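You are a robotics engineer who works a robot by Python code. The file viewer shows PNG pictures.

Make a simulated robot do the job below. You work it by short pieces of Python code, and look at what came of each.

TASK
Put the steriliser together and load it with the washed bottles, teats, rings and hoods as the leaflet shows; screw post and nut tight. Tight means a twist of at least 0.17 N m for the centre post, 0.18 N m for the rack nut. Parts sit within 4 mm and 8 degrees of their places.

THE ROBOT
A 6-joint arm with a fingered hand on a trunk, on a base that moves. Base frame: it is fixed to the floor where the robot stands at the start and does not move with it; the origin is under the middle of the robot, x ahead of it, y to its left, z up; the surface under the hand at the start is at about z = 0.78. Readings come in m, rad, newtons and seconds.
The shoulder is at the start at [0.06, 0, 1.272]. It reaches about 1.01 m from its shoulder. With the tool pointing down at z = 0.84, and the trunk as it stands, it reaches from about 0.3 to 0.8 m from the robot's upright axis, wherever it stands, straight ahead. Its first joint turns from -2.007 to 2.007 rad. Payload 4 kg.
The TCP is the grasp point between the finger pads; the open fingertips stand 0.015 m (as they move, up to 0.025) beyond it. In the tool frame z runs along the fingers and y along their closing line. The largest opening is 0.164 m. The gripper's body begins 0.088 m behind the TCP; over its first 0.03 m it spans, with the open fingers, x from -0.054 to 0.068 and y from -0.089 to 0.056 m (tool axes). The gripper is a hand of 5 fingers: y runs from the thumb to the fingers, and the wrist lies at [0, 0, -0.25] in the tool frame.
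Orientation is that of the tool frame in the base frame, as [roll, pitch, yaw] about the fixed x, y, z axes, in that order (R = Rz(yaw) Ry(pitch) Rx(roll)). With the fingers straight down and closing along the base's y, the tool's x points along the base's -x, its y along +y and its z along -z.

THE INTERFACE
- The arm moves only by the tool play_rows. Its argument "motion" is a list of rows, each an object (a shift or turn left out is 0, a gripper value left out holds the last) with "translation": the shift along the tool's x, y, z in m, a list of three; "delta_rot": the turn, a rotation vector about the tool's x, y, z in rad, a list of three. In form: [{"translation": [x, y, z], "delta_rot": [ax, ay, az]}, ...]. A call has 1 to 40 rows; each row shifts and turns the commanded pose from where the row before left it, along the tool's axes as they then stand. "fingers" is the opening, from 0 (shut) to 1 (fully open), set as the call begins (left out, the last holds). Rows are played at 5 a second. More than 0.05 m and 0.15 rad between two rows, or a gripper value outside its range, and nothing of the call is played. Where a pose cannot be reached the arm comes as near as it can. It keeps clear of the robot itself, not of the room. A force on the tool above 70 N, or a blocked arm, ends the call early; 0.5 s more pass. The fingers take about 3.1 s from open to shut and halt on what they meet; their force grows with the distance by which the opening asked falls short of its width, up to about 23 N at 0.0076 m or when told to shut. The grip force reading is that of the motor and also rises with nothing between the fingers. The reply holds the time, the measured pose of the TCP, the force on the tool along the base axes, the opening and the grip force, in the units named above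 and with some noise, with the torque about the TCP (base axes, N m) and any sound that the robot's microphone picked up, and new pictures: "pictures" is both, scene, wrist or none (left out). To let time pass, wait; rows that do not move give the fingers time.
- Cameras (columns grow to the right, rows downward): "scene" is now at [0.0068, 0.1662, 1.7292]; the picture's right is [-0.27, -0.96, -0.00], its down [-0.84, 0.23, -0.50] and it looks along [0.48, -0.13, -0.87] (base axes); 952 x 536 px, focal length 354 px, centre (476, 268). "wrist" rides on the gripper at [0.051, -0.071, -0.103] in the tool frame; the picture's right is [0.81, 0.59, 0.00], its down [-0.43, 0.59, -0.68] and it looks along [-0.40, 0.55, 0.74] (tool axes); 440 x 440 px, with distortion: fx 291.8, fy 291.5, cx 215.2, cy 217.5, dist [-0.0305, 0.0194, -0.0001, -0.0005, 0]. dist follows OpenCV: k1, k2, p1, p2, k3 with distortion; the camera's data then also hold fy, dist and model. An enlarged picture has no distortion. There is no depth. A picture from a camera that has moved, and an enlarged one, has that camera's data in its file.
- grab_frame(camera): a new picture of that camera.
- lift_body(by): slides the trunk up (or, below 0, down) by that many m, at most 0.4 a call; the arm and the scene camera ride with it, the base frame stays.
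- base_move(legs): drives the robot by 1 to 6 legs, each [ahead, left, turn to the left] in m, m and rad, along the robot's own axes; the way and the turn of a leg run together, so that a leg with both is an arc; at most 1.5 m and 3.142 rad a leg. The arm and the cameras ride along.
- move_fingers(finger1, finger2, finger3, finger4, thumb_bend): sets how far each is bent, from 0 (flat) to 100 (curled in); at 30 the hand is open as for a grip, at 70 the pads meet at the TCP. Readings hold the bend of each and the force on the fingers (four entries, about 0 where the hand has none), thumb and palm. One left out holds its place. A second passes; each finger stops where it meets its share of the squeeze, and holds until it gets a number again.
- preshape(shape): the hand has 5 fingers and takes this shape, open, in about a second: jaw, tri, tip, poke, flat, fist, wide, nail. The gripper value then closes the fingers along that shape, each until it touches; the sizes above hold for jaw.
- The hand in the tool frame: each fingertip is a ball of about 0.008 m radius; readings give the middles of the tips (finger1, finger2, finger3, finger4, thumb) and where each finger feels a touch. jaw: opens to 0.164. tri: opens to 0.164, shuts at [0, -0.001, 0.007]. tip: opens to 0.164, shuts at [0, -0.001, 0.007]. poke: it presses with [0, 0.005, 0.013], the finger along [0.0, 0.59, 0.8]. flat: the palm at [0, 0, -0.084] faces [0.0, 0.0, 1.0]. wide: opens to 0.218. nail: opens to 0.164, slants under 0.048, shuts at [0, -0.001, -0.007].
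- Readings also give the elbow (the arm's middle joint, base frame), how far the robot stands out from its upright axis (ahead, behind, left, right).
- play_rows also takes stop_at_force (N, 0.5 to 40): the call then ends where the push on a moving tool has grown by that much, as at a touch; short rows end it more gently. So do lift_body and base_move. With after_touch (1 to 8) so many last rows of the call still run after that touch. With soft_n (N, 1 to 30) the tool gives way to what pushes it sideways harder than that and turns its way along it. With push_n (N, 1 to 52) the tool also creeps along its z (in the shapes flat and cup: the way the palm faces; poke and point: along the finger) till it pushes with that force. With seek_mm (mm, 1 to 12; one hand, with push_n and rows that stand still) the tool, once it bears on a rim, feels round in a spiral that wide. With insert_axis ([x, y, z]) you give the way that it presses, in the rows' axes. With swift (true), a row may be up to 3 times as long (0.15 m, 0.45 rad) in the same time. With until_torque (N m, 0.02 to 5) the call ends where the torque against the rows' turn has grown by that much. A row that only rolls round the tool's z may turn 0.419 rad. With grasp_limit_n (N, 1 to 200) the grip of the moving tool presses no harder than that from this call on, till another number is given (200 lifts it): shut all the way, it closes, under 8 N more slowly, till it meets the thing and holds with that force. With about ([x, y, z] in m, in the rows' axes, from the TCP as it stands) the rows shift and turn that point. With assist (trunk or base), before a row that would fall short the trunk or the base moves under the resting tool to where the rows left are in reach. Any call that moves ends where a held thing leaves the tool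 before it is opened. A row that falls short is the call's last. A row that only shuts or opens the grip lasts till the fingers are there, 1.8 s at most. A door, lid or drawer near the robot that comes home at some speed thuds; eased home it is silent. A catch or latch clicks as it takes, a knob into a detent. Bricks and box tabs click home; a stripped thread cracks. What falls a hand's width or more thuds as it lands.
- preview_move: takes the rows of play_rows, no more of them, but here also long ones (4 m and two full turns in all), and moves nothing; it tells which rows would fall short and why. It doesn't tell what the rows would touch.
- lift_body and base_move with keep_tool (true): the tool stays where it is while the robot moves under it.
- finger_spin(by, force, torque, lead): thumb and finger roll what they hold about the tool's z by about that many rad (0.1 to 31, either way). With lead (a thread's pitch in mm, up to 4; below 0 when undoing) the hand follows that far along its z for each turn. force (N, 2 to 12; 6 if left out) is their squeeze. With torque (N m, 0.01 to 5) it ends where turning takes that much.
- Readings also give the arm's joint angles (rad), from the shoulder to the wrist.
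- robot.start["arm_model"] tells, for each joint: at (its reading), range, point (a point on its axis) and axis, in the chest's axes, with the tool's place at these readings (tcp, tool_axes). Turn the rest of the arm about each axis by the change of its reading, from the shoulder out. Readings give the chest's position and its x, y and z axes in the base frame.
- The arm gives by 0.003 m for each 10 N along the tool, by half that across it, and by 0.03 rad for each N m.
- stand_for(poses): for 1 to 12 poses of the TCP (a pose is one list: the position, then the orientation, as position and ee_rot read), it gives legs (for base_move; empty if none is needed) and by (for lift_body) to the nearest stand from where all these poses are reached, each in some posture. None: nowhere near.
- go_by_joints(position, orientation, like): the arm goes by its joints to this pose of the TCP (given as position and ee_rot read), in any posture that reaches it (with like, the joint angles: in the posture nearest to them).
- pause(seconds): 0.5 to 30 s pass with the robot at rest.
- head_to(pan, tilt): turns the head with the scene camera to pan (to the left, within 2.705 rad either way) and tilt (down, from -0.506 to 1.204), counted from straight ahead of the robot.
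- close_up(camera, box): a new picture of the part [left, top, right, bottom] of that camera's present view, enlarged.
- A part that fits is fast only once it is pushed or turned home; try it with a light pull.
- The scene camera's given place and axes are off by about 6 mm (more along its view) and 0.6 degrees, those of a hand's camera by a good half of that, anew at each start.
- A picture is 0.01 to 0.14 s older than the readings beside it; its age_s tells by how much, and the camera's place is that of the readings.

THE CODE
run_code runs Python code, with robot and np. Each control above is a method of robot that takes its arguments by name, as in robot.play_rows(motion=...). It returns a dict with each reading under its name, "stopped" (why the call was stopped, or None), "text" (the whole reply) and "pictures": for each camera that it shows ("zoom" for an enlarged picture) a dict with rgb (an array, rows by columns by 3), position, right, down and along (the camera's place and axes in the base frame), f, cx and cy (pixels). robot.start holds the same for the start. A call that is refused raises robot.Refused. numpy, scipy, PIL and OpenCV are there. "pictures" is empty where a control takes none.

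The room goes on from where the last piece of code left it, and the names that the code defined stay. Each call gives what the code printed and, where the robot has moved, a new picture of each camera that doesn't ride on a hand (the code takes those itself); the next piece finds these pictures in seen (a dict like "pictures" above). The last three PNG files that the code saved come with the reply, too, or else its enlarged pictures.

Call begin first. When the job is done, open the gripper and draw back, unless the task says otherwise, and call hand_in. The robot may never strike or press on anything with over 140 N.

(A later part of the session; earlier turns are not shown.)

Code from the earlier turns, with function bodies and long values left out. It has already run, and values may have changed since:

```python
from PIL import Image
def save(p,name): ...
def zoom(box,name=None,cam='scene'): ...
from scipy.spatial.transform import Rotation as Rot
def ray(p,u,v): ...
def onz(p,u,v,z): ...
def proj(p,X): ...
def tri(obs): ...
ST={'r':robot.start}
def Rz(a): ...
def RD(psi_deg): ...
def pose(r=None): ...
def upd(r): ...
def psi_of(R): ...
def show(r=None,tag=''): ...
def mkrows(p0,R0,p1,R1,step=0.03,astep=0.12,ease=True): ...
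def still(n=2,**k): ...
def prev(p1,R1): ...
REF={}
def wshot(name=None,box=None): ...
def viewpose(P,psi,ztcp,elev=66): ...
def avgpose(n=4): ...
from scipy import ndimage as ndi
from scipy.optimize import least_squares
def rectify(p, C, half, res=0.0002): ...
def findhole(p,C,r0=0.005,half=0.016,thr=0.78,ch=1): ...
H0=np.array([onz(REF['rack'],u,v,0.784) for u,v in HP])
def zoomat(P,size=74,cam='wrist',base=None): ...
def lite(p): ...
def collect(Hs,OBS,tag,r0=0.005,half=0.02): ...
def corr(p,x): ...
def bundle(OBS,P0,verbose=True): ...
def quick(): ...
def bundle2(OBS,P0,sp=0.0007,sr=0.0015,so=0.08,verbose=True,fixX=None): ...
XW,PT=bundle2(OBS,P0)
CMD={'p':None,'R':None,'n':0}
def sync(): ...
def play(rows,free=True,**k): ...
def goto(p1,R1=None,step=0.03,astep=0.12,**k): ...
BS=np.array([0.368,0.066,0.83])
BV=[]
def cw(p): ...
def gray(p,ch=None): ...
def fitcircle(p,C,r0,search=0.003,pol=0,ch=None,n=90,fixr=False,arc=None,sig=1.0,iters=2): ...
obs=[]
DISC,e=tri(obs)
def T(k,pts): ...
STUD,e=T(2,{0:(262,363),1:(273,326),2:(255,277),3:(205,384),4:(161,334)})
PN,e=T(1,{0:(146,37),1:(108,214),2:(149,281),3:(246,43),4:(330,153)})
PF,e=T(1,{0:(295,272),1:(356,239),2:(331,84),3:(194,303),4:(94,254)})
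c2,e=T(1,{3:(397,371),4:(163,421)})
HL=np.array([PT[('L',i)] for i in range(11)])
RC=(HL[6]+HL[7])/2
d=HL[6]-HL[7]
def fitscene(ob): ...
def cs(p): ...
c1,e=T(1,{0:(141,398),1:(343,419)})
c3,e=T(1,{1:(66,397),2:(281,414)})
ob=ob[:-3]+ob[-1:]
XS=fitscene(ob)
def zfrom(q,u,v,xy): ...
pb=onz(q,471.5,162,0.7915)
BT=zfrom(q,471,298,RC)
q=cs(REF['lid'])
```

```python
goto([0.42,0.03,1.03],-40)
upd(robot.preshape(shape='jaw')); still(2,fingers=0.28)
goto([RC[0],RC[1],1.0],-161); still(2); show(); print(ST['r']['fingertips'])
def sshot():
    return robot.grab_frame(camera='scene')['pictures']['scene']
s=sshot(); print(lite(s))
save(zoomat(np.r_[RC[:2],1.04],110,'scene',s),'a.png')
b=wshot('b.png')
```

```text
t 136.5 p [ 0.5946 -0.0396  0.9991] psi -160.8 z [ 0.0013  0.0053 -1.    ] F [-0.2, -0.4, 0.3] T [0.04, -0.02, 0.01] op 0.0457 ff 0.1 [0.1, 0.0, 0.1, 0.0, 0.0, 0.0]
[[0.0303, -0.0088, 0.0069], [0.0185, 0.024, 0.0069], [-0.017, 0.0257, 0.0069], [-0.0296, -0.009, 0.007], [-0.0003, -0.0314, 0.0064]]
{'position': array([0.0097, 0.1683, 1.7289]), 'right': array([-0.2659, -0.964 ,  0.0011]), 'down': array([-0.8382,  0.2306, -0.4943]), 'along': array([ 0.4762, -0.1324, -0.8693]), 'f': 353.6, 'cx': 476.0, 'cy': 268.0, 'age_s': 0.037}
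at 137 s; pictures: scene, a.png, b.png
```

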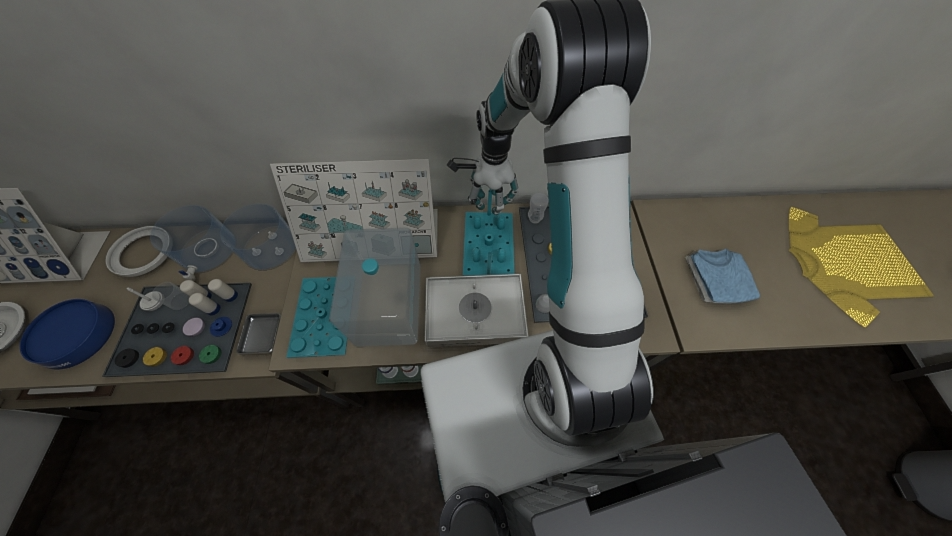

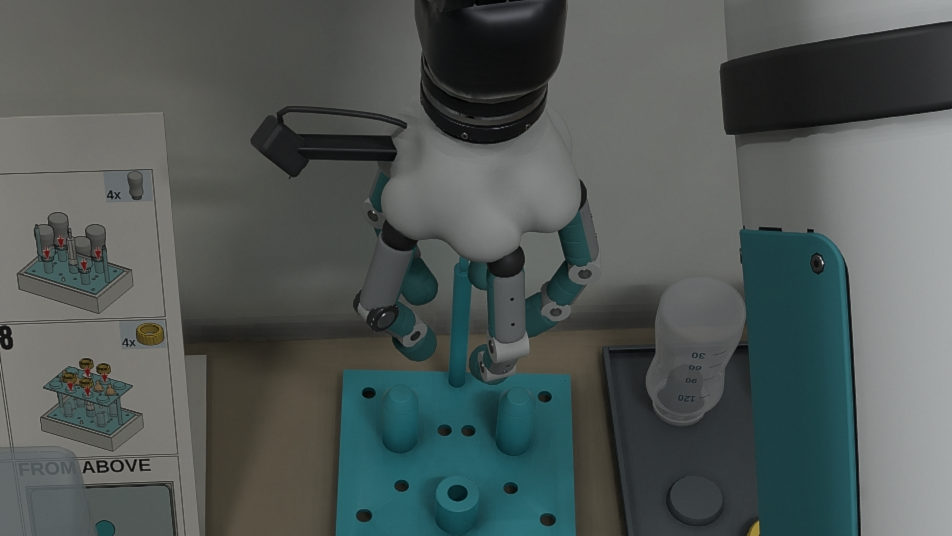

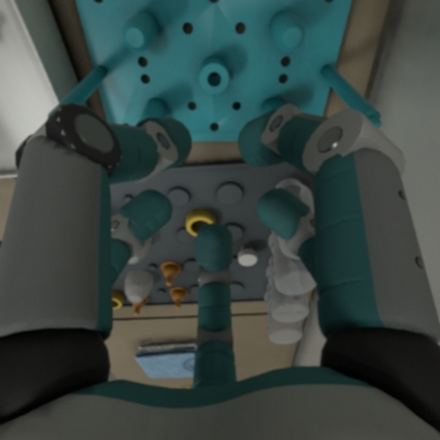

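```python
goto([RC[0],RC[1],0.86],-161,step=0.02); still(2); show()
b=wshot('a.png'); z=zoomat(BT,110,base=b); save(z,'b.png'); q=cw(z)
print(fitcircle(q,BT,0.0137,0.003,pol=-1,ch=1),fitcircle(q,BT,0.0064,0.002,pol=1,ch=1))
for i in range(11):
    z=zoomat(HL[i],74,base=b)
    if z is not None:
        f=findhole(cw(z),HL[i],half=0.012)
        if f: print(i,f[1]-HL[i],f[2])
```

```text
t 139.1 p [ 0.5939 -0.0398  0.8606] psi -160.8 z [ 0.0013  0.0053 -1.    ] F [0.1, -0.1, 0.3] T [-0.02, 0.01, 0.02] op 0.0457 ff 0.0 [0.1, 0.0, 0.0, 0.0, 0.1, 0.1]
(array([ 0.5933, -0.039 ,  0.82  ]), np.float64(0.0136110601834693), np.float64(0.5111111111111111)) (array([ 0.5937, -0.0391,  0.82  ]), np.float64(0.006516564823319655), np.float64(0.9888888888888889))
0 [0.0005 0.0006 0.    ] 0.004956526708862262
4 [0.0002 0.0004 0.    ] 0.004929157495192129
5 [0.0003 0.0002 0.    ] 0.004968393268809643
6 [0.0001 0.0005 0.    ] 0.005347314940780085
7 [0.0002 0.0001 0.    ] 0.005357424981947242
8 [-0.      0.0003  0.    ] 0.004981829164649282
at 139 s; pictures: scene, a.png, b.png
```

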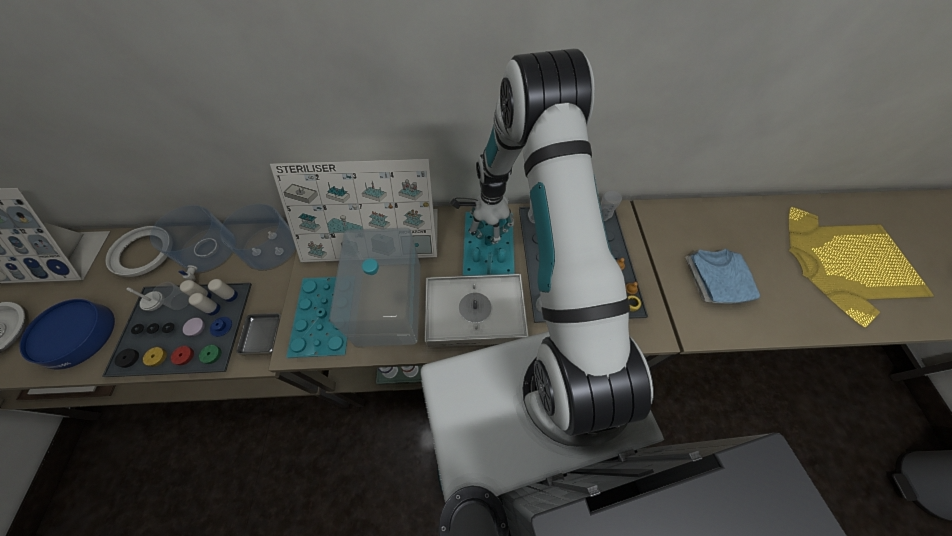

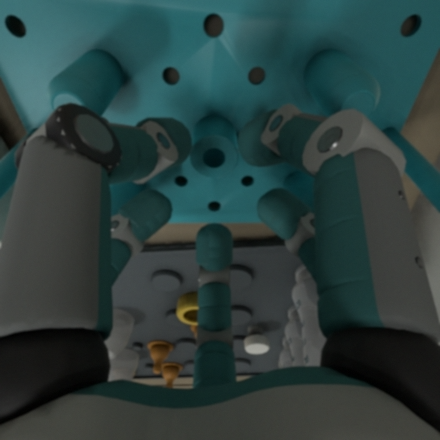

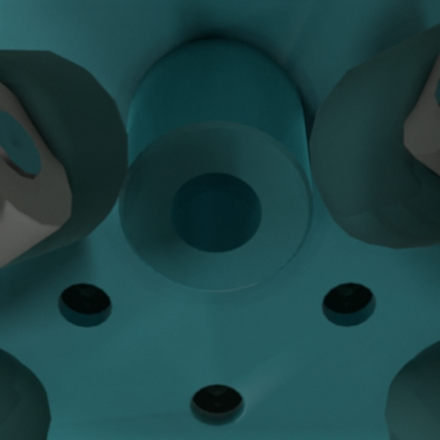

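```python
still(2,fingers=0.24)
goto([RC[0],RC[1],0.815],-161,step=0.005,stop_at_force=4); show()
r=still(6,fingers=0); r=still(3); show(); print(r['fingertips']); print(r['text'])
b=wshot('a.png'); s=sshot(); save(zoomat(np.r_[RC[:2],0.84],90,'scene',s),'b.png')
```

```text
t 142.8 p [ 0.5937 -0.0387  0.8143] psi -160.8 z [ 0.002   0.0034 -1.    ] F [0.3, 0.2, -0.6] T [0.0, 0.02, -0.02] op 0.0397 ff 0.2 [0.0, 0.0, 0.0, 0.0, 0.0, 0.0]
 t 145.8 p [ 0.5935 -0.0386  0.8139] psi -160.8 z [ 0.0001  0.0028 -1.    ] F [-0.1, 0.1, 0.8] T [-0.05, 0.09, 0.0] op 0.0234 ff 15.7 [14.0, 13.8, 15.2, 16.1, 13.6, 0.0]
[[0.0173, -0.005, 0.0061], [0.0109, 0.0138, 0.0059], [-0.0109, 0.0165, 0.006], [-0.0173, -0.0066, 0.0069], [0.0003, -0.0188, 0.006]]
time: 145.8
position: [0.5935, -0.0386, 0.8139]
ee_rot: [-3.139, -0.001, 0.335]
wrist_force: [-0.1, 0.1, 0.8]
mean force: [-0.22, 0.0, -0.15]
wrist_torque: [-0.05, 0.09, 0.0]
opening: 0.0234
finger_force: 15.7
shape: jaw
bend: [65.0, 65.0, 65.0, 65.0, 64.0]
finger forces: [14.0, 13.8, 15.2, 16.1, 13.6, 0.0]
fingertips: [[0.0173, -0.005, 0.0061], [0.0109, 0.0138, 0.0059], [-0.0109, 0.0165, 0.006], [-0.0173, -0.0066, 0.0069], [0.0003, -0.0188, 0.006]]
touch: [[0.0121, -0.0043, 0.0058], [0.0076, 0.0104, 0.0058], [-0.0091, 0.0108, 0.0058], [-0.0138, -0.0032, 0.0066], [0.0011, -0.0138, 0.0064]]
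joint angles: [0.077, 1.049, 0.0, 1.649, 0.007, 0.442, 1.154]
elbow: [0.3816, -0.0262, 1.4107]
joints allow a turn about the tool's z of: [1.745, -4.189]
trunk travel left (down, up): [-0.8, 0.19]
robot x, y, heading: [0.0023, -0.0019, 0.002]
stands out: [0.652, 0.308, 0.308, 0.308]
chest position: [0.0022, 0.0009, 1.271]
chest axes: [[1.0, 0.0, -0.0021], [0.0, 1.0, -0.0007], [0.0021, 0.0007, 1.0]]
head pan, tilt: [-0.269, 1.052]
at 146 s; pictures: scene, a.png, b.png
```

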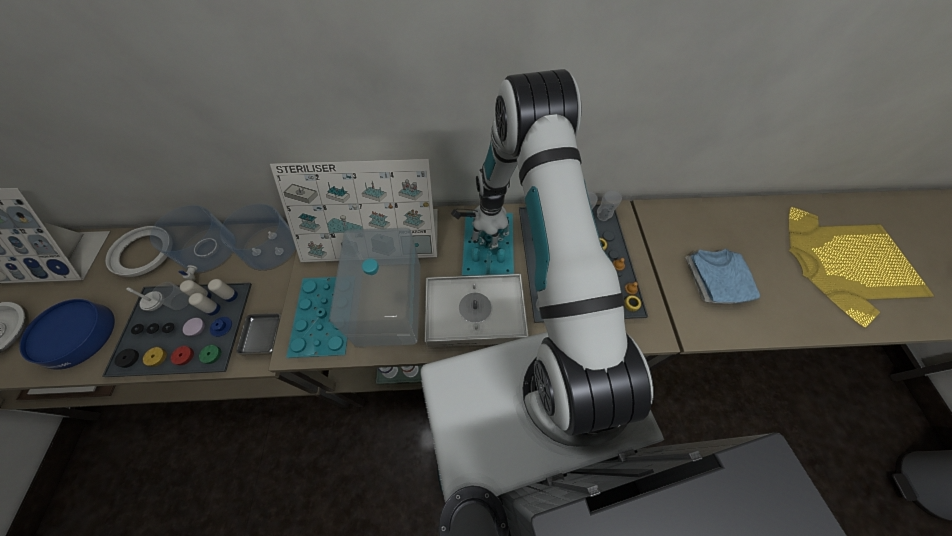

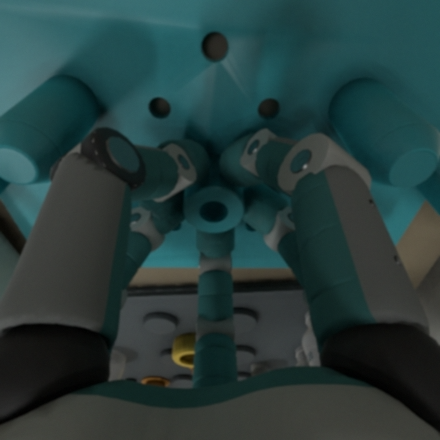

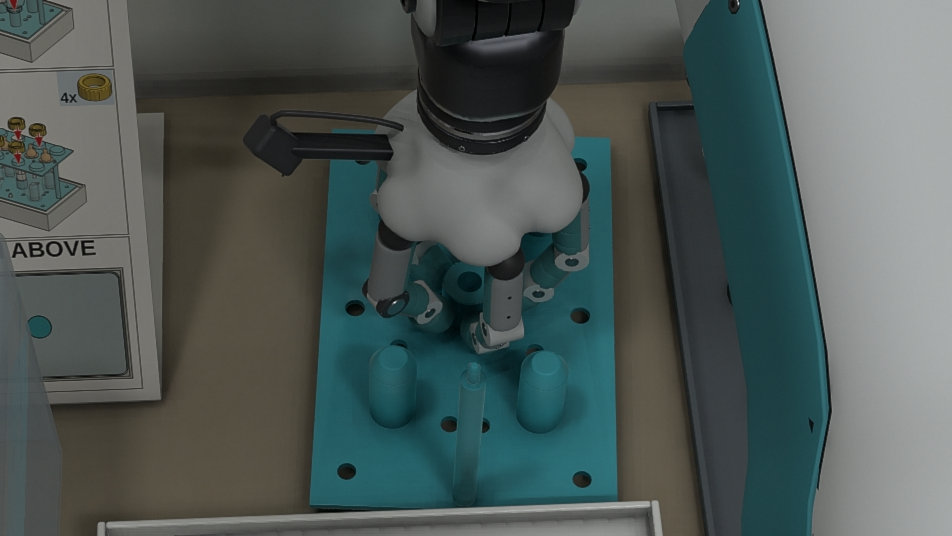

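```python
RA=np.radians(-17.09)
LH=np.array([Rz(-RA)@(h-RC) for h in HL]); print(LH)
LH[:,2]=0
FEAT=[(LH[4],0.005),(LH[6],0.0054),(-LH[5],0.005)]
def held_rack(Rr,pr,verbose=True):
    b=wshot(); tp,tR=pose(); out=[]
    for X,r0 in FEAT+[(np.array([0,0,0.0287]),0.0065)]:
        P=pr+Rr@X; z=cw(zoomat(P,74,base=b)); f=fitcircle(z,P,r0,0.002,pol=1,ch=1)
        out.append(tR.T@(f[0]-tp))
        if verbose: print(f[0]-P,'r',round(f[1],5),f[2],'tool',out[-1],'px',proj(cw(b),f[0]))
    return np.array(out)
A0=held_rack(Rz(RA),RC)
tp,tR=pose(); HR=tR.T@Rz(RA); HPp=tR.T@(RC-tp)
goto([RC[0],RC[1],0.835],-161,step=0.005); goto([RC[0],RC[1],0.95],-161,step=0.02); still(3); show(); print(ST['r'].get('mean force'))
tp,tR=pose(); A1=held_rack(tR@HR,tp+tR@HPp); print(A1-A0)
wshot('a.png')
```

```text
[[ 0.1001  0.06    0.0003]
 [ 0.1001 -0.06    0.0002]
 [ 0.0701  0.008   0.0002]
 [ 0.0701 -0.008   0.0002]
 [ 0.0241  0.036   0.0002]
 [ 0.0241 -0.036   0.0002]
 [ 0.      0.06    0.    ]
 [-0.     -0.06   -0.    ]
 [-0.0999  0.06    0.0003]
 [-0.0999 -0.06    0.0001]
 [-0.0699  0.0081  0.0001]]
[0.001  0.0001 0.    ] r 0.00494 0.8222222222222222 tool [ 0.0413 -0.0135  0.0227] px [[268.803 109.166]]
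[0.0015 0.0009 0.    ] r 0.00488 0.9111111111111111 tool [ 0.0368 -0.0477  0.0227] px [[214.7264  45.9509]]
[0.0011 0.0006 0.    ] r 0.00494 0.9444444444444444 tool [ 0.0026 -0.0426  0.0227] px [[159.4582 108.1205]]
[0.0008 0.0007 0.    ] r 0.00655 1.0 tool [ 0.0005  0.0005 -0.0061] px [[213.5706 212.1076]]
 t 150.2 p [ 0.5925 -0.0399  0.9497] psi -160.8 z [ 0.0013  0.0053 -1.    ] F [-0.5, -0.4, -2.1] T [-0.03, -0.01, 0.02] op 0.0236 ff 22.7 [20.0, 19.7, 21.9, 22.9, 19.9, 0.0]
[0.11, 0.19, -2.68]
[0.0014 0.0005 0.    ] r 0.00475 0.7666666666666667 tool [ 0.0418 -0.0138  0.0227] px [[269.8753 109.5757]]
[0.0019 0.0013 0.    ] r 0.00497 0.6444444444444445 tool [ 0.0373 -0.048   0.0227] px [[215.6092  46.0303]]
[0.0017 0.0013 0.    ] r 0.00485 0.8888888888888888 tool [ 0.0033 -0.043   0.0227] px [[159.8716 108.0887]]
[0.0007 0.0015 0.    ] r 0.00642 0.9444444444444444 tool [ 0.0007 -0.0003 -0.0061] px [[213.1908 212.9603]]
[[ 0.0005 -0.0003  0.    ]
 [ 0.0005 -0.0003  0.    ]
 [ 0.0007 -0.0004  0.    ]
 [ 0.0002 -0.0008  0.    ]]
at 150 s; pictures: scene, a.png
```

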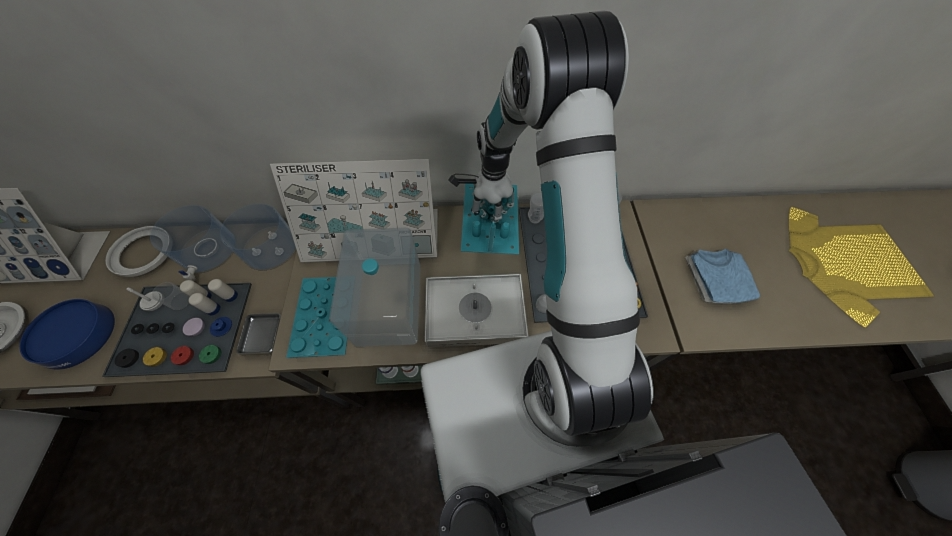

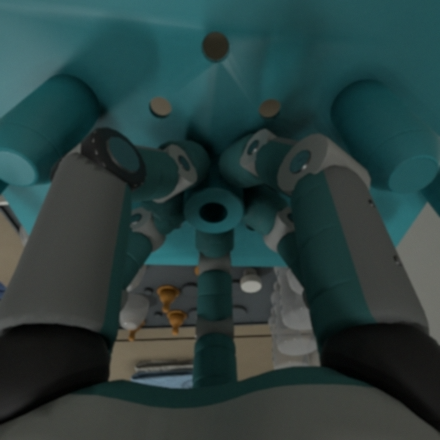

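```python
BC=np.array([0.3754,0.0649,0.825]); BA=-13.15
goto([0.51,-0.005,0.97],-161,step=0.02)
goto([0.50,0.0,0.97],-67,astep=0.08)
tR=RD(-67); off=tR@np.array([0.0008,-0.0002,0]); print(off)
goto([BC[0]-off[0],BC[1]-off[1],0.97],-67,step=0.02)
goto([BC[0]-off[0],BC[1]-off[1],0.925],-67,step=0.01); still(2); show()
tp,tR=pose(); A2=held_rack(tR@HR,tp+tR@HPp); print(A2-A1)
wshot('a.png'); s=sshot(); save(zoomat(np.r_[BC[:2],0.88],110,'scene',s),'b.png')
```

```text
[-0.0005  0.0007  0.    ]
 t 161.6 p [0.376  0.0637 0.9234] psi -67.2 z [-0.0015 -0.0006 -1.    ] F [-0.4, 0.2, -1.6] T [-0.02, 0.06, -0.01] op 0.0236 ff 23.3 [21.0, 19.1, 22.3, 23.3, 20.5, 0.0]
[0.0001 0.0018 0.    ] r 0.00485 0.6222222222222222 tool [ 0.0419 -0.013   0.0227] px [[270.2271 109.0157]]
[-0.001   0.0019  0.    ] r 0.00496 1.0 tool [ 0.0371 -0.0476  0.0227] px [[215.1874  45.2793]]
[-0.0021  0.0025  0.    ] r 0.00479 0.6111111111111112 tool [ 0.0045 -0.0432  0.0227] px [[161.002 104.244]]
[-0.0004  0.0009  0.    ] r 0.0065 1.0 tool [ 0.0005  0.0009 -0.0061] px [[213.8329 212.5408]]
[[ 0.0001  0.0008 -0.    ]
 [-0.0002  0.0004 -0.    ]
 [ 0.0012 -0.0002 -0.    ]
 [-0.0002  0.0012 -0.    ]]
at 162 s; pictures: scene, a.png, b.png
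```

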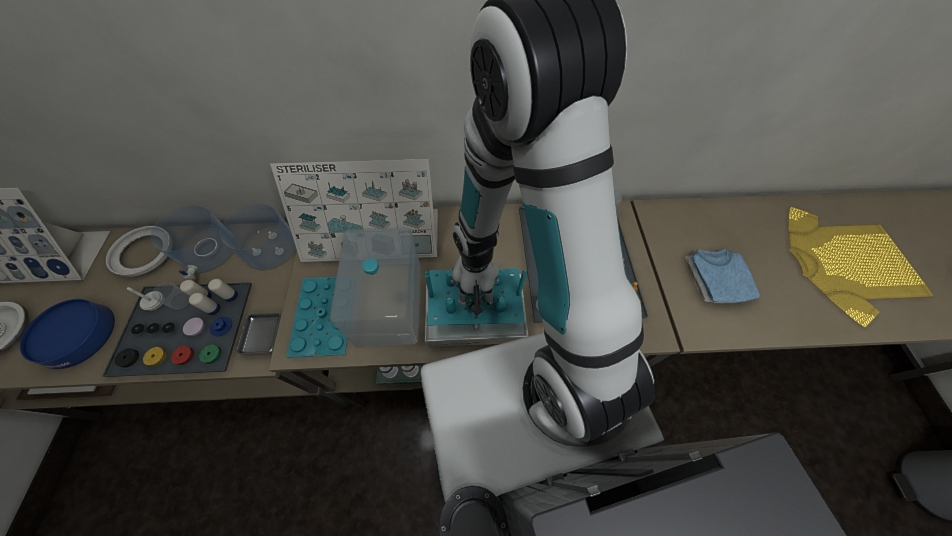

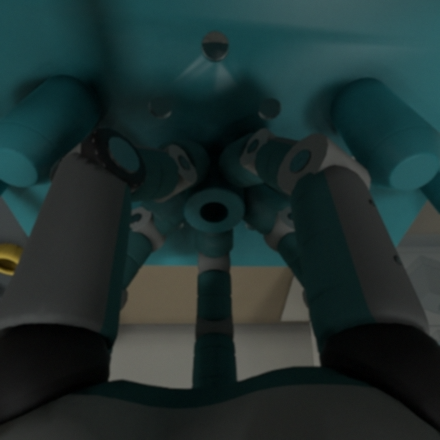

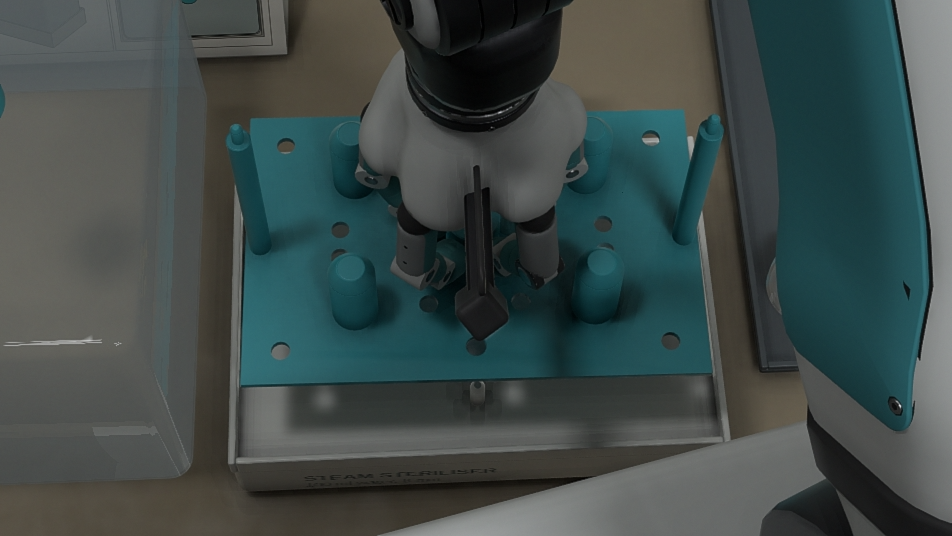

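```python
q=cs(zoomat(np.r_[BC[:2],0.88],110,'scene',s))
print('pin',onz(q,477,386,0.845)-PN)
zz=0.9007
hs=np.array([onz(q,u,v,zz) for u,v in [(285.5,146),(650.5,138),(670.5,341),(280.5,351)]]); print(hs,hs.mean(0)-BC,np.linalg.norm(hs[0]-hs[1]),np.linalg.norm(hs[2]-hs[3]))
d=hs[0]-hs[1]+hs[3]-hs[2]; print(np.degrees(np.arctan2(d[1],d[0]))-90)
goto([BC[0]-off[0],BC[1]-off[1],0.91],-67,step=0.01)
r=goto([BC[0]-off[0],BC[1]-off[1],0.850],-67,step=0.003,stop_at_force=4); show(); 
wshot('a.png'); s=sshot(); save(zoomat(np.r_[BC[:2],0.86],110,'scene',s),'b.png')
```

```text
pin [0.0005 0.0001 0.0002]
[[ 0.4584  0.1481  0.9007]
 [ 0.4098 -0.0456  0.9007]
 [ 0.2942 -0.018   0.9007]
 [ 0.3425  0.1762  0.9007]] [0.0008 0.0003 0.0757] 0.1997547742407672 0.2001249048035122
-14.027674240133052
STOPPED: stopped in row 19: the force on the tool changed by as much as was asked; the commanded pose now lies on the row's line, as far along as the tool got
 t 166.7 p [0.3762 0.0657 0.8621] psi -67.2 z [ 0.0005  0.0002 -1.    ] F [-1.0, 0.2, -1.7] T [0.03, -0.04, 0.0] op 0.0232 ff 23.3 [22.1, 19.2, 22.1, 23.1, 20.9, 0.0]
at 167 s; pictures: scene, a.png, b.png
```

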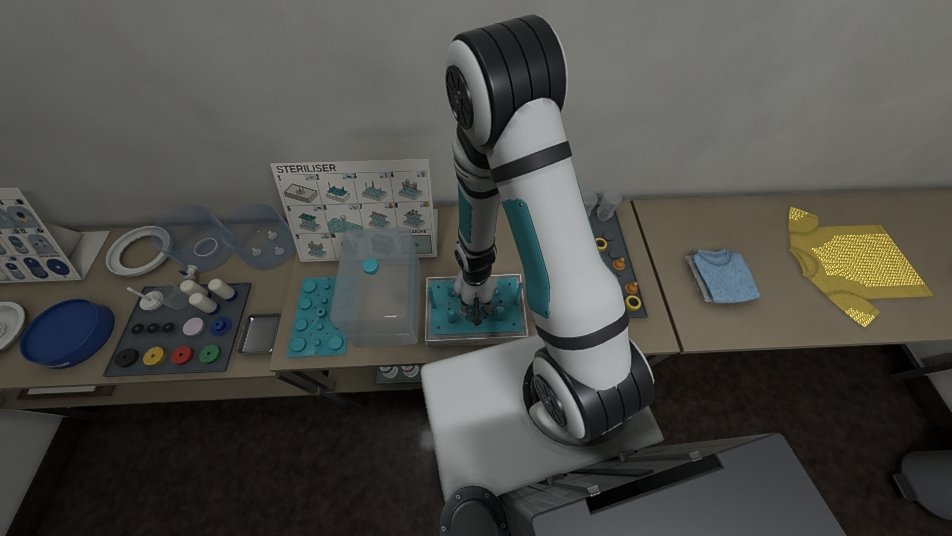

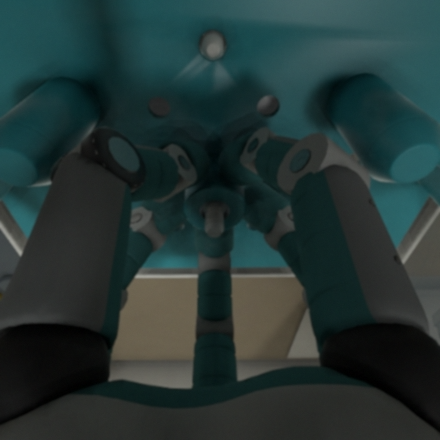

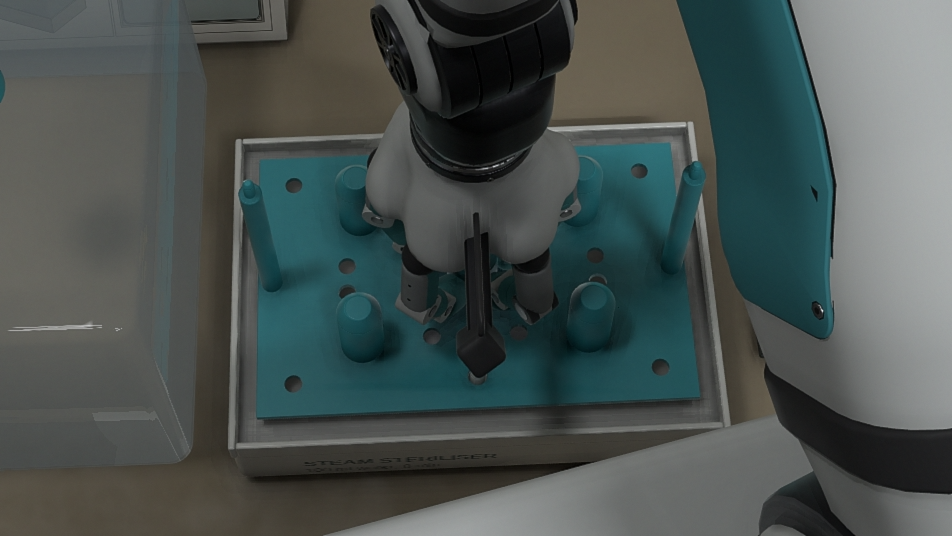

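```python
def down(d,step=0.002,f=5,**k):
    n=max(1,int(round(abs(d)/step))); R=CMD['R']
    return play([{'translation':(R.T@np.array([0,0,-d/n])).tolist()}]*n,free=False,stop_at_force=f,**k)
def up(d,step=0.02,**k): return goto(CMD['p']+[0,0,d],CMD['R'],step=step,**k)
down(0.012,0.001,7); show(); r=still(3); print(r.get('mean force'))
r=still(4,fingers=0.24); show()
up(0.03,0.008); up(0.11); still(2,fingers=0.6); show()
b=wshot('a.png'); save(zoomat(STUD,110,base=b),'b.png')
```

```text
STOPPED: stopped in row 4: the force on the tool changed by as much as was asked; the commanded pose now lies on the row's line, as far along as the tool got
 t 168.0 p [0.3762 0.0657 0.862 ] psi -67.2 z [-0.0015 -0.0006 -1.    ] F [-3.0, 1.2, -1.4] T [0.02, 0.01, 0.03] op 0.0235 ff 23.0 [22.7, 19.4, 22.0, 23.5, 21.5, 0.0]
[-2.84, 0.09, -0.9]
 t 170.4 p [0.3765 0.065  0.8605] psi -67.2 z [ 0.0005  0.0002 -1.    ] F [-0.6, 0.3, -0.2] T [0.0, 0.01, 0.0] op 0.0386 ff 0.0 [0.1, 0.0, 0.0, 0.0, 0.0, 0.0]
 t 175.5 p [0.3757 0.0645 1.0016] psi -67.2 z [ 0.0005  0.0002 -1.    ] F [0.5, -0.1, 0.2] T [-0.02, 0.03, -0.03] op 0.0977 ff 0.1 [0.0, 0.0, 0.0, 0.0, 0.0, 0.0]
at 176 s; pictures: scene, a.png, b.png
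```

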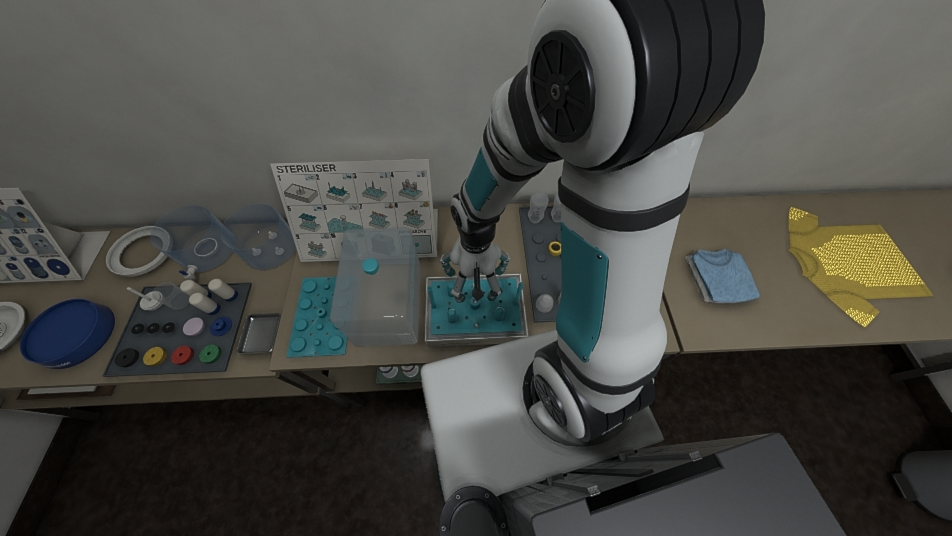

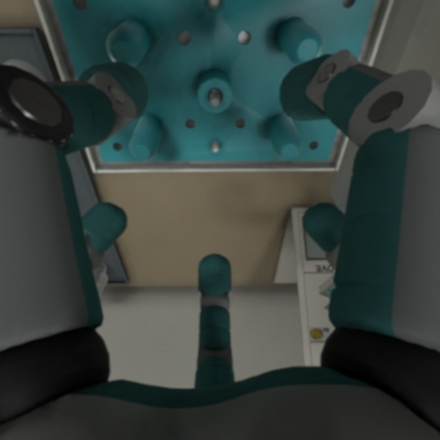

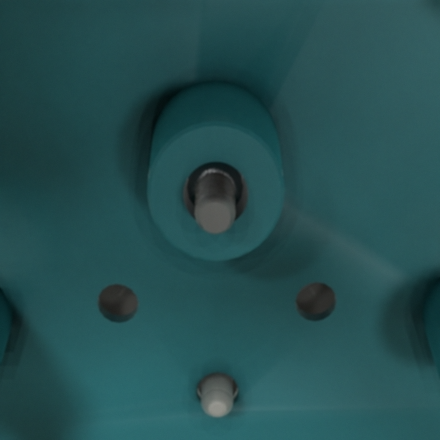

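```python
def pnp_plate(b,local,R0,p0,r0s=None,half=0.012,size=74,verbose=True):
    ob=[]
    for i,X in enumerate(local):
        P=p0+R0@X; z=zoomat(P,size,base=b)
        if z is None: continue
        z=cw(z); r0=0.005 if r0s is None else r0s[i]
        f=fitcircle(z,P,r0,0.003,pol=0,ch=[-1,1,0.0],iters=3,sig=1.5)
        if f is None or f[2]<0.55 or abs(f[1]-r0)>0.0005: continue
        ob.append((z,proj(z,f[0])[0],X))
    def res(x): 
        R=Rot.from_rotvec(x[3:]).as_matrix()@R0
        return np.concatenate([(proj(z,p0+x[:3]+R@X)[0]-uv)/z['f']*250 for z,uv,X in ob])
    if len(ob)<3: print('too few',len(ob)); return None
    s=least_squares(res,np.zeros(6),x_scale=0.001,loss='soft_l1',f_scale=0.2)
    R=Rot.from_rotvec(s.x[3:]).as_matrix()@R0
    if verbose: print(len(ob),'p',p0+s.x[:3],'yaw',np.degrees(np.arctan2(R[1,0],R[0,0])),'n',R[:,2],'rms',s.fun.std())
    return p0+s.x[:3],R
LALL=np.array([[sx*a,sy*c,0] for a,c in[(0.1,0.06),(0.07,0.008),(0.024,0.036)] for sx in(1,-1) for sy in(1,-1)])
RB=Rz(np.radians(BA+90))
goto(viewpose(BC+[0,0,0.012],-67,1.02,70),-67); upd(robot.preshape(shape='tri')); still(2,fingers=1); still(2)
b=wshot(); res=pnp_plate(b,LALL,RB,np.r_[BC[:2],0.837])
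MV=[]
for P,psi,zt,el in [((0.36,-0.26,0.80),-67,1.03,66),((0.52,-0.29,0.80),-67,1.03,62),((0.50,-0.29,0.80),-157,1.03,66),((0.34,-0.25,0.80),-157,1.03,66),((0.36,-0.27,0.80),10,1.03,66),((0.53,-0.29,0.80),10,1.03,66)]:
    goto(viewpose(np.array(P),psi,zt,el),psi); still(2); b=wshot(); MV.append((b,wshot(None,[75,0,355,280])))
Image.fromarray(np.vstack([np.hstack([v[1]['rgb'] for v in MV[:3]]),np.hstack([v[1]['rgb'] for v in MV[3:]])])).save('a.png')
```

```text
11 p [0.3762 0.0652 0.8388] yaw 76.93019224805498 n [-0.     -0.0002  1.    ] rms 0.015492360914720867
far from cmd [ 0.053   0.2766 -0.0104]
far from cmd [ 0.043   0.2208 -0.0066]
far from cmd [ 0.0433  0.2205 -0.0084]
far from cmd [ 0.0359  0.184  -0.0067]
far from cmd [ 0.0361  0.1852 -0.0078]
far from cmd [ 0.0307  0.1588 -0.0066]
far from cmd [ 0.0297  0.1571 -0.0043]
far from cmd [ 0.026   0.1374 -0.004 ]
far from cmd [ 0.0266  0.137  -0.0052]
far from cmd [ 0.0235  0.122  -0.0045]
far from cmd [ 0.0243  0.1212 -0.0047]
far from cmd [ 0.0215  0.1091 -0.0042]
at 198 s; pictures: scene, a.png
```

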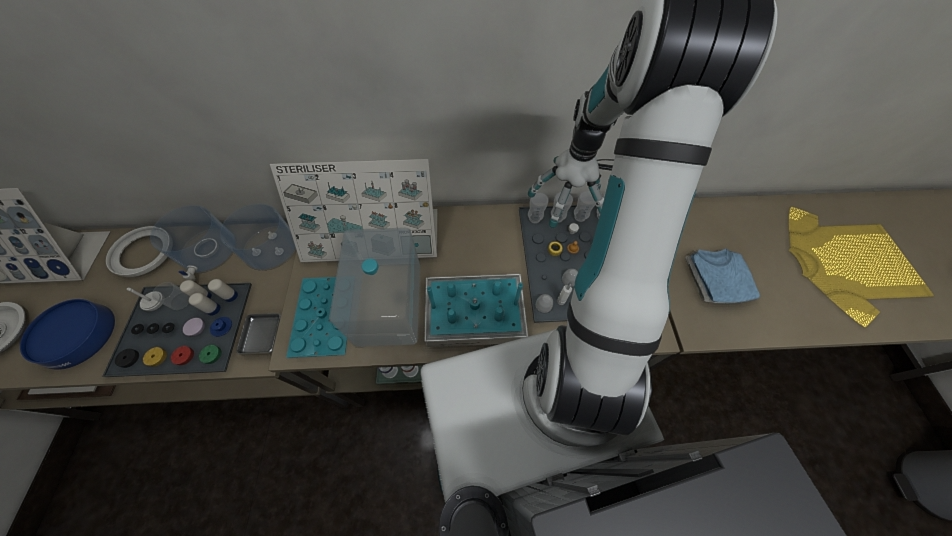

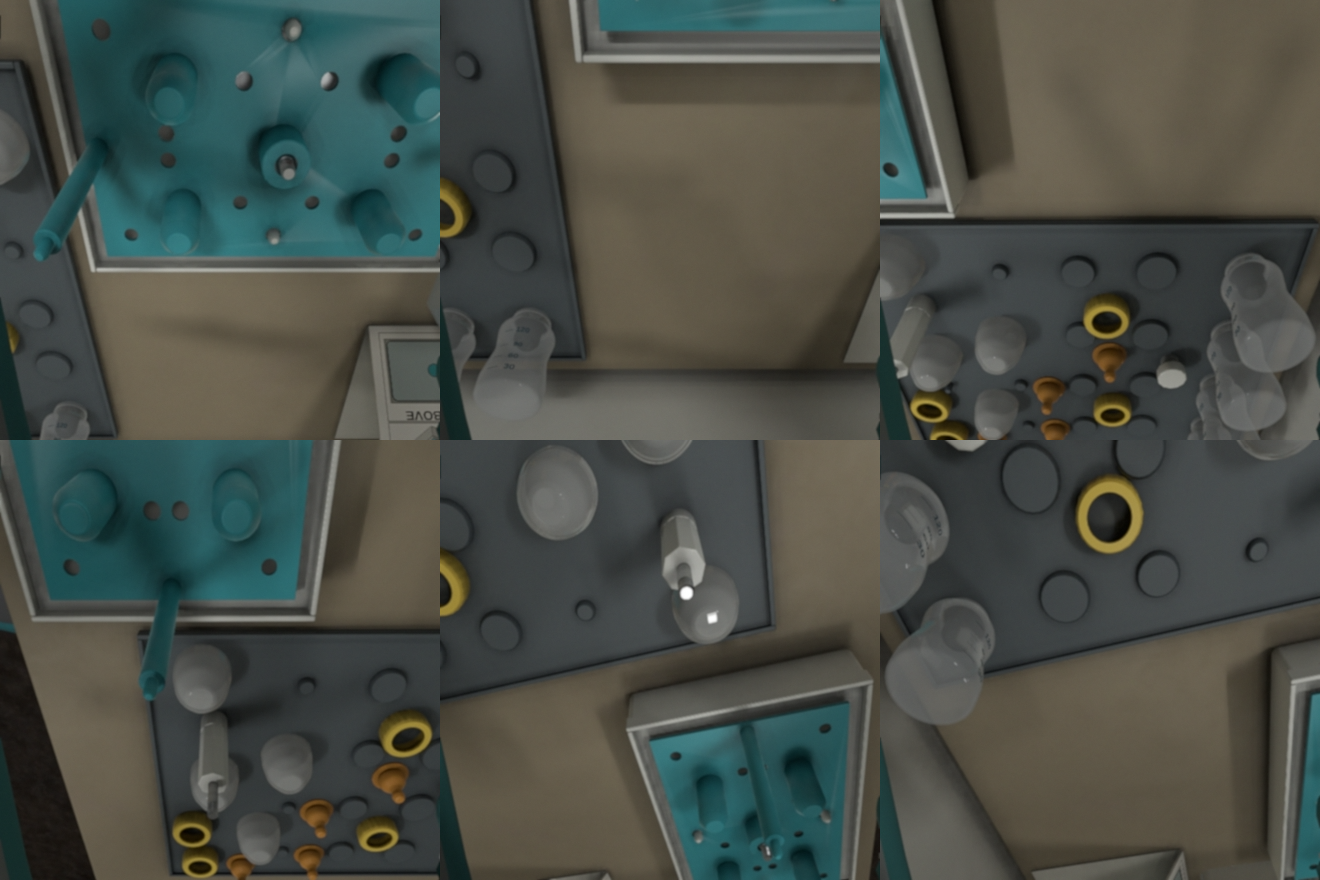

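```python
class Short(Exception): pass
def play(rows,free=True,**k):
    r=None
    for i in range(0,len(rows),40):
        ch=rows[i:i+40]
        r=upd(robot.play_rows(motion=ch,**k))
        if r['stopped'] or any(x in k for x in('push_n','soft_n','about')):
            sync()
            if r['stopped']: break
            continue
        for w in ch:
            CMD['p']=CMD['p']+CMD['R']@np.array(w.get('translation',[0,0,0]),float); CMD['R']=CMD['R']@Rot.from_rotvec(w.get('delta_rot',[0,0,0])).as_matrix()
        p,R=pose()
        if np.linalg.norm(p-CMD['p'])>0.007 or Rot.from_matrix(CMD['R'].T@R).magnitude()>0.05:
            print('far from cmd',p-CMD['p']); print(r['text']); sync(); raise Short()
        moved=sum(np.linalg.norm(w.get('translation',[0,0,0]))+0.1*np.linalg.norm(w.get('delta_rot',[0,0,0])) for w in ch)>0.004
        if free and moved and np.linalg.norm(r['wrist_force'])<3.5:
            CMD['n']+=1; g=max(1/CMD['n'],0.1)
            CMD['p']=CMD['p']+g*(p-CMD['p']); CMD['R']=CMD['R']@Rot.from_rotvec(g*Rot.from_matrix(CMD['R'].T@R).as_rotvec()).as_matrix()
    return r
sync(); show()
for v in MV: print(v[0]['position'])
for P in [(0.30,-0.246,1.03),(0.34,0.0,1.03),(0.33,0.06,0.98),(0.32,0.06,1.05),(0.375,0.065,1.15),(0.375,0.065,1.25),(0.375,0.065,1.32),(0.3,-0.2,0.82),(0.25,-0.2,0.82)]:
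    print(P,prev(np.array(P),-67).split('fingertips')[0])
```

```text
t 197.5 p [ 0.5268 -0.2233  1.0253] psi 9.8 z [-0.0027 -0.0021 -1.    ] F [0.2, 0.2, 0.5] T [0.0, 0.01, -0.01] op 0.1639 ff 0.1 [0.1, 0.1, 0.0, 0.0, 0.0, 0.0]
[0.2684 0.05   1.1248]
[ 0.3918 -0.0286  1.125 ]
[0.57   0.0397 1.1279]
[0.4039 0.0516 1.1287]
[ 0.321  -0.2666  1.1297]
[ 0.4898 -0.3013  1.1299]
(0.3, -0.246, 1.03) every row is in reach

(0.34, 0.0, 1.03) would fall short: row 3 (row 3: joint 3 at its end (1 is at the shoulder); short by 0.023 m and 0.105 rad; the last pose is in reach with the trunk moved by -0.1 m; with assist the robot looks for a place from which the rows are in reach)

(0.33, 0.06, 0.98) would fall short: row 3 (row 3: joint 3 at its end (1 is at the shoulder); short by 0.039 m and 0.14 rad; the last pose is in reach with the trunk moved by 0.1 m; with assist the robot looks for a place from which the rows are in reach)

(0.32, 0.06, 1.05) would fall short: row 3 (row 3: joint 3 at its end (1 is at the shoulder); short by 0.058 m and 0.227 rad; no clear posture reaches the last pose from here; it does with the base -0.071 m ahead and 0.071 to the left; it does with the tool turned by [-0.105, 0.244, 0.0] rad about the base axes; with assist the robot looks for a place from which the rows are in reach)

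(0.375, 0.065, 1.15) every row is in reach

(0.375, 0.065, 1.25) every row is in reach

(0.375, 0.065, 1.32) would fall short: row 3 (row 3: joint 2 at its end (1 is at the shoulder); short by 0.033 m and 0.105 rad; the last pose is in reach with the trunk moved by 0.1 m; with assist the robot looks for a place from which the rows are in reach)

(0.3, -0.2, 0.82) every row is in reach

(0.25, -0.2, 0.82) every row is in reach
at 198 s; pictures: scene
```

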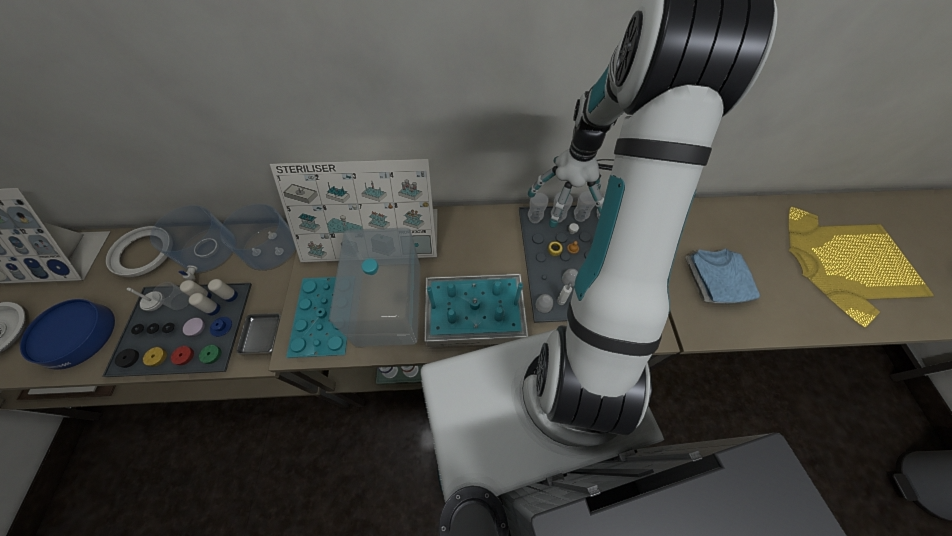

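```python
r=upd(robot.head_to(pan=2.6,tilt=1.1)); save(r['pictures']['scene'],'a.png')
r=upd(robot.head_to(pan=-2.3,tilt=1.1)); save(r['pictures']['scene'],'b.png')
r=upd(robot.head_to(pan=-0.269,tilt=1.052))
```

```text
at 207 s; pictures: scene, a.png, b.png
```

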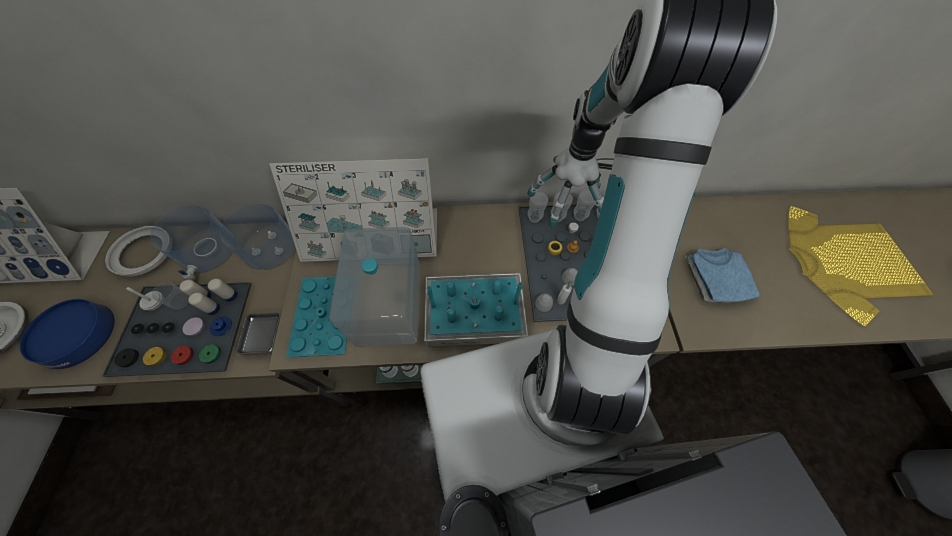

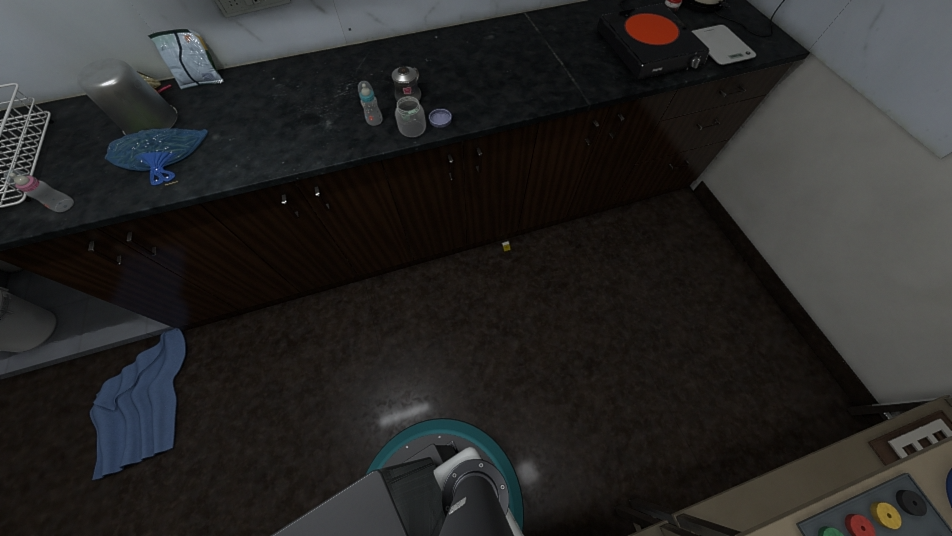

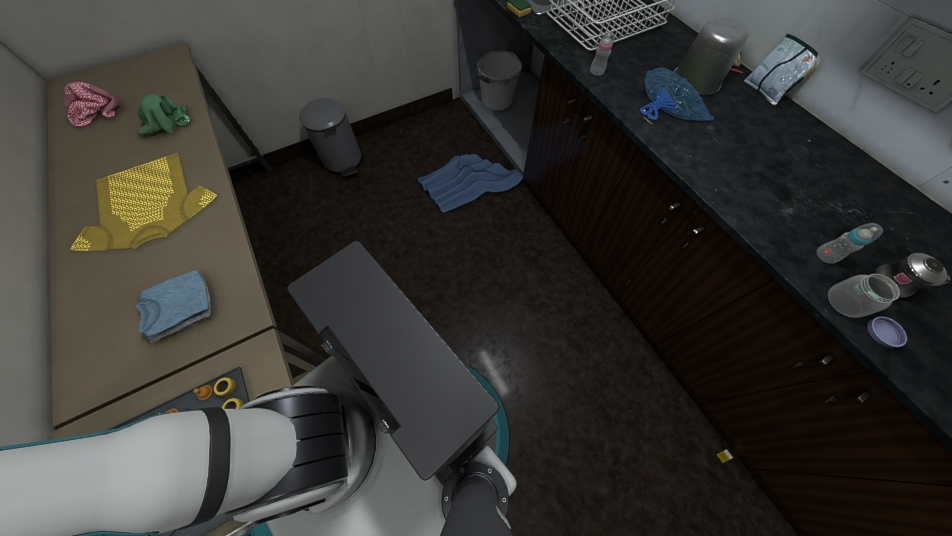

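```python
up(0.02)
r=upd(robot.base_move(legs=[[-0.075,-0.04,0]])); sync(); show(); print(r['robot x, y, heading'])
LR=[]
for psi in (-20,-67,-110,-157):
    goto(viewpose(BC+[0,0,0.012],psi,1.03,71),psi); still(2)
    b=wshot(); LR.append(pnp_plate(b,LALL,RB,np.r_[BC[:2],0.838]))
save(b,'a.png')
```

```text
t 209.4 p [ 0.4503 -0.2633  1.0442] psi 9.8 z [-0.0027 -0.0021 -1.    ] F [0.2, -0.5, 0.0] T [0.04, 0.01, -0.04] op 0.1639 ff 0.0 [0.0, 0.0, 0.0, 0.0, 0.0, 0.0]
[-0.0772, -0.04, -0.003]
11 p [0.3758 0.0651 0.8389] yaw 76.92160691457708 n [ 0.0005 -0.0005  1.    ] rms 0.035876328793955796
12 p [0.3768 0.0649 0.8393] yaw 76.97620450235684 n [-0.0007 -0.0009  1.    ] rms 0.021953633706664543
11 p [0.3753 0.0647 0.8392] yaw 76.84732626090052 n [ 0.0005 -0.0012  1.    ] rms 0.020392084838775717
10 p [0.3767 0.064  0.8396] yaw 76.91734031230436 n [0.0001 0.0011 1.    ] rms 0.02316991004984641
at 221 s; pictures: scene, a.png
```

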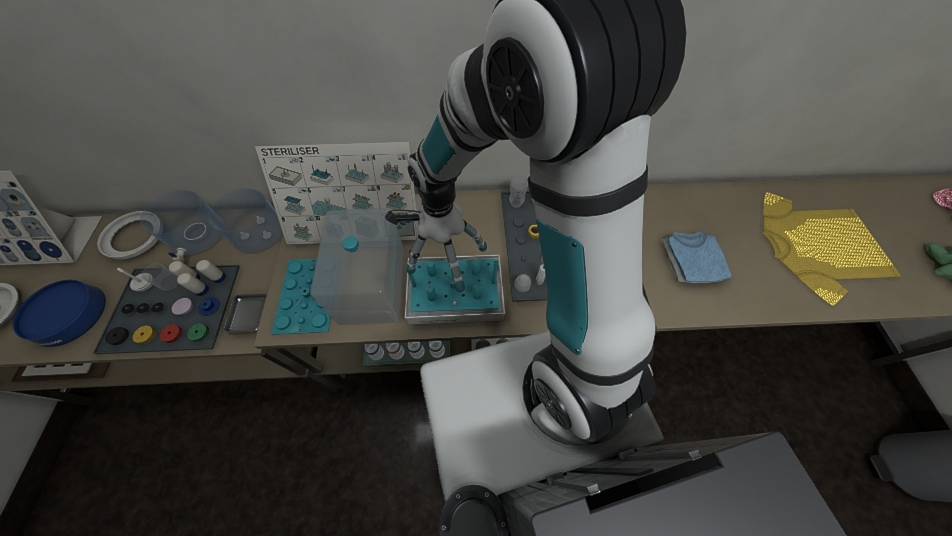

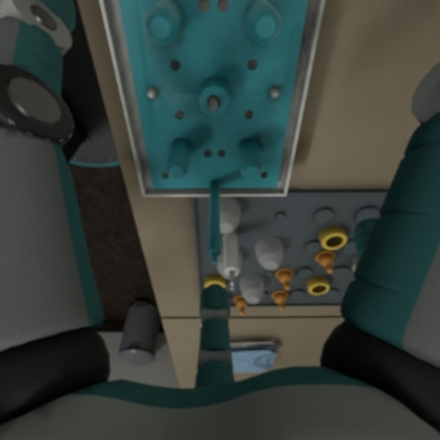

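```python
LC=np.array([0.3761,0.0648,0.8392]); BA=76.92-90; RB=Rz(np.radians(76.92))
up(0.02)
MV=[]
for P,psi,zt,el in [((0.34,-0.25,0.80),-157,1.02,66),((0.52,-0.29,0.80),-157,1.02,66),((0.52,-0.29,0.80),-67,1.02,62),((0.37,-0.26,0.80),-67,1.02,66),((0.35,-0.26,0.80),10,1.02,66),((0.52,-0.29,0.80),10,1.02,66)]:
    goto(viewpose(np.array(P),psi,zt,el),psi); still(2); b=wshot(); MV.append((b,wshot(None,[75,0,355,280]),[wshot(None,[x,y,x+140,y+140]) for y in (0,140) for x in (75,215)]))
def mosaic(v): 
    t=[x['rgb'] for x in v[2]]; return np.vstack([np.hstack(t[:2]),np.hstack(t[2:])])
for n,i in zip('abc',(0,2,4)): Image.fromarray(np.hstack([mosaic(MV[i]),mosaic(MV[i+1])])).save(n+'.png')
```

```text
at 241 s; pictures: scene, a.png, b.png, c.png
```

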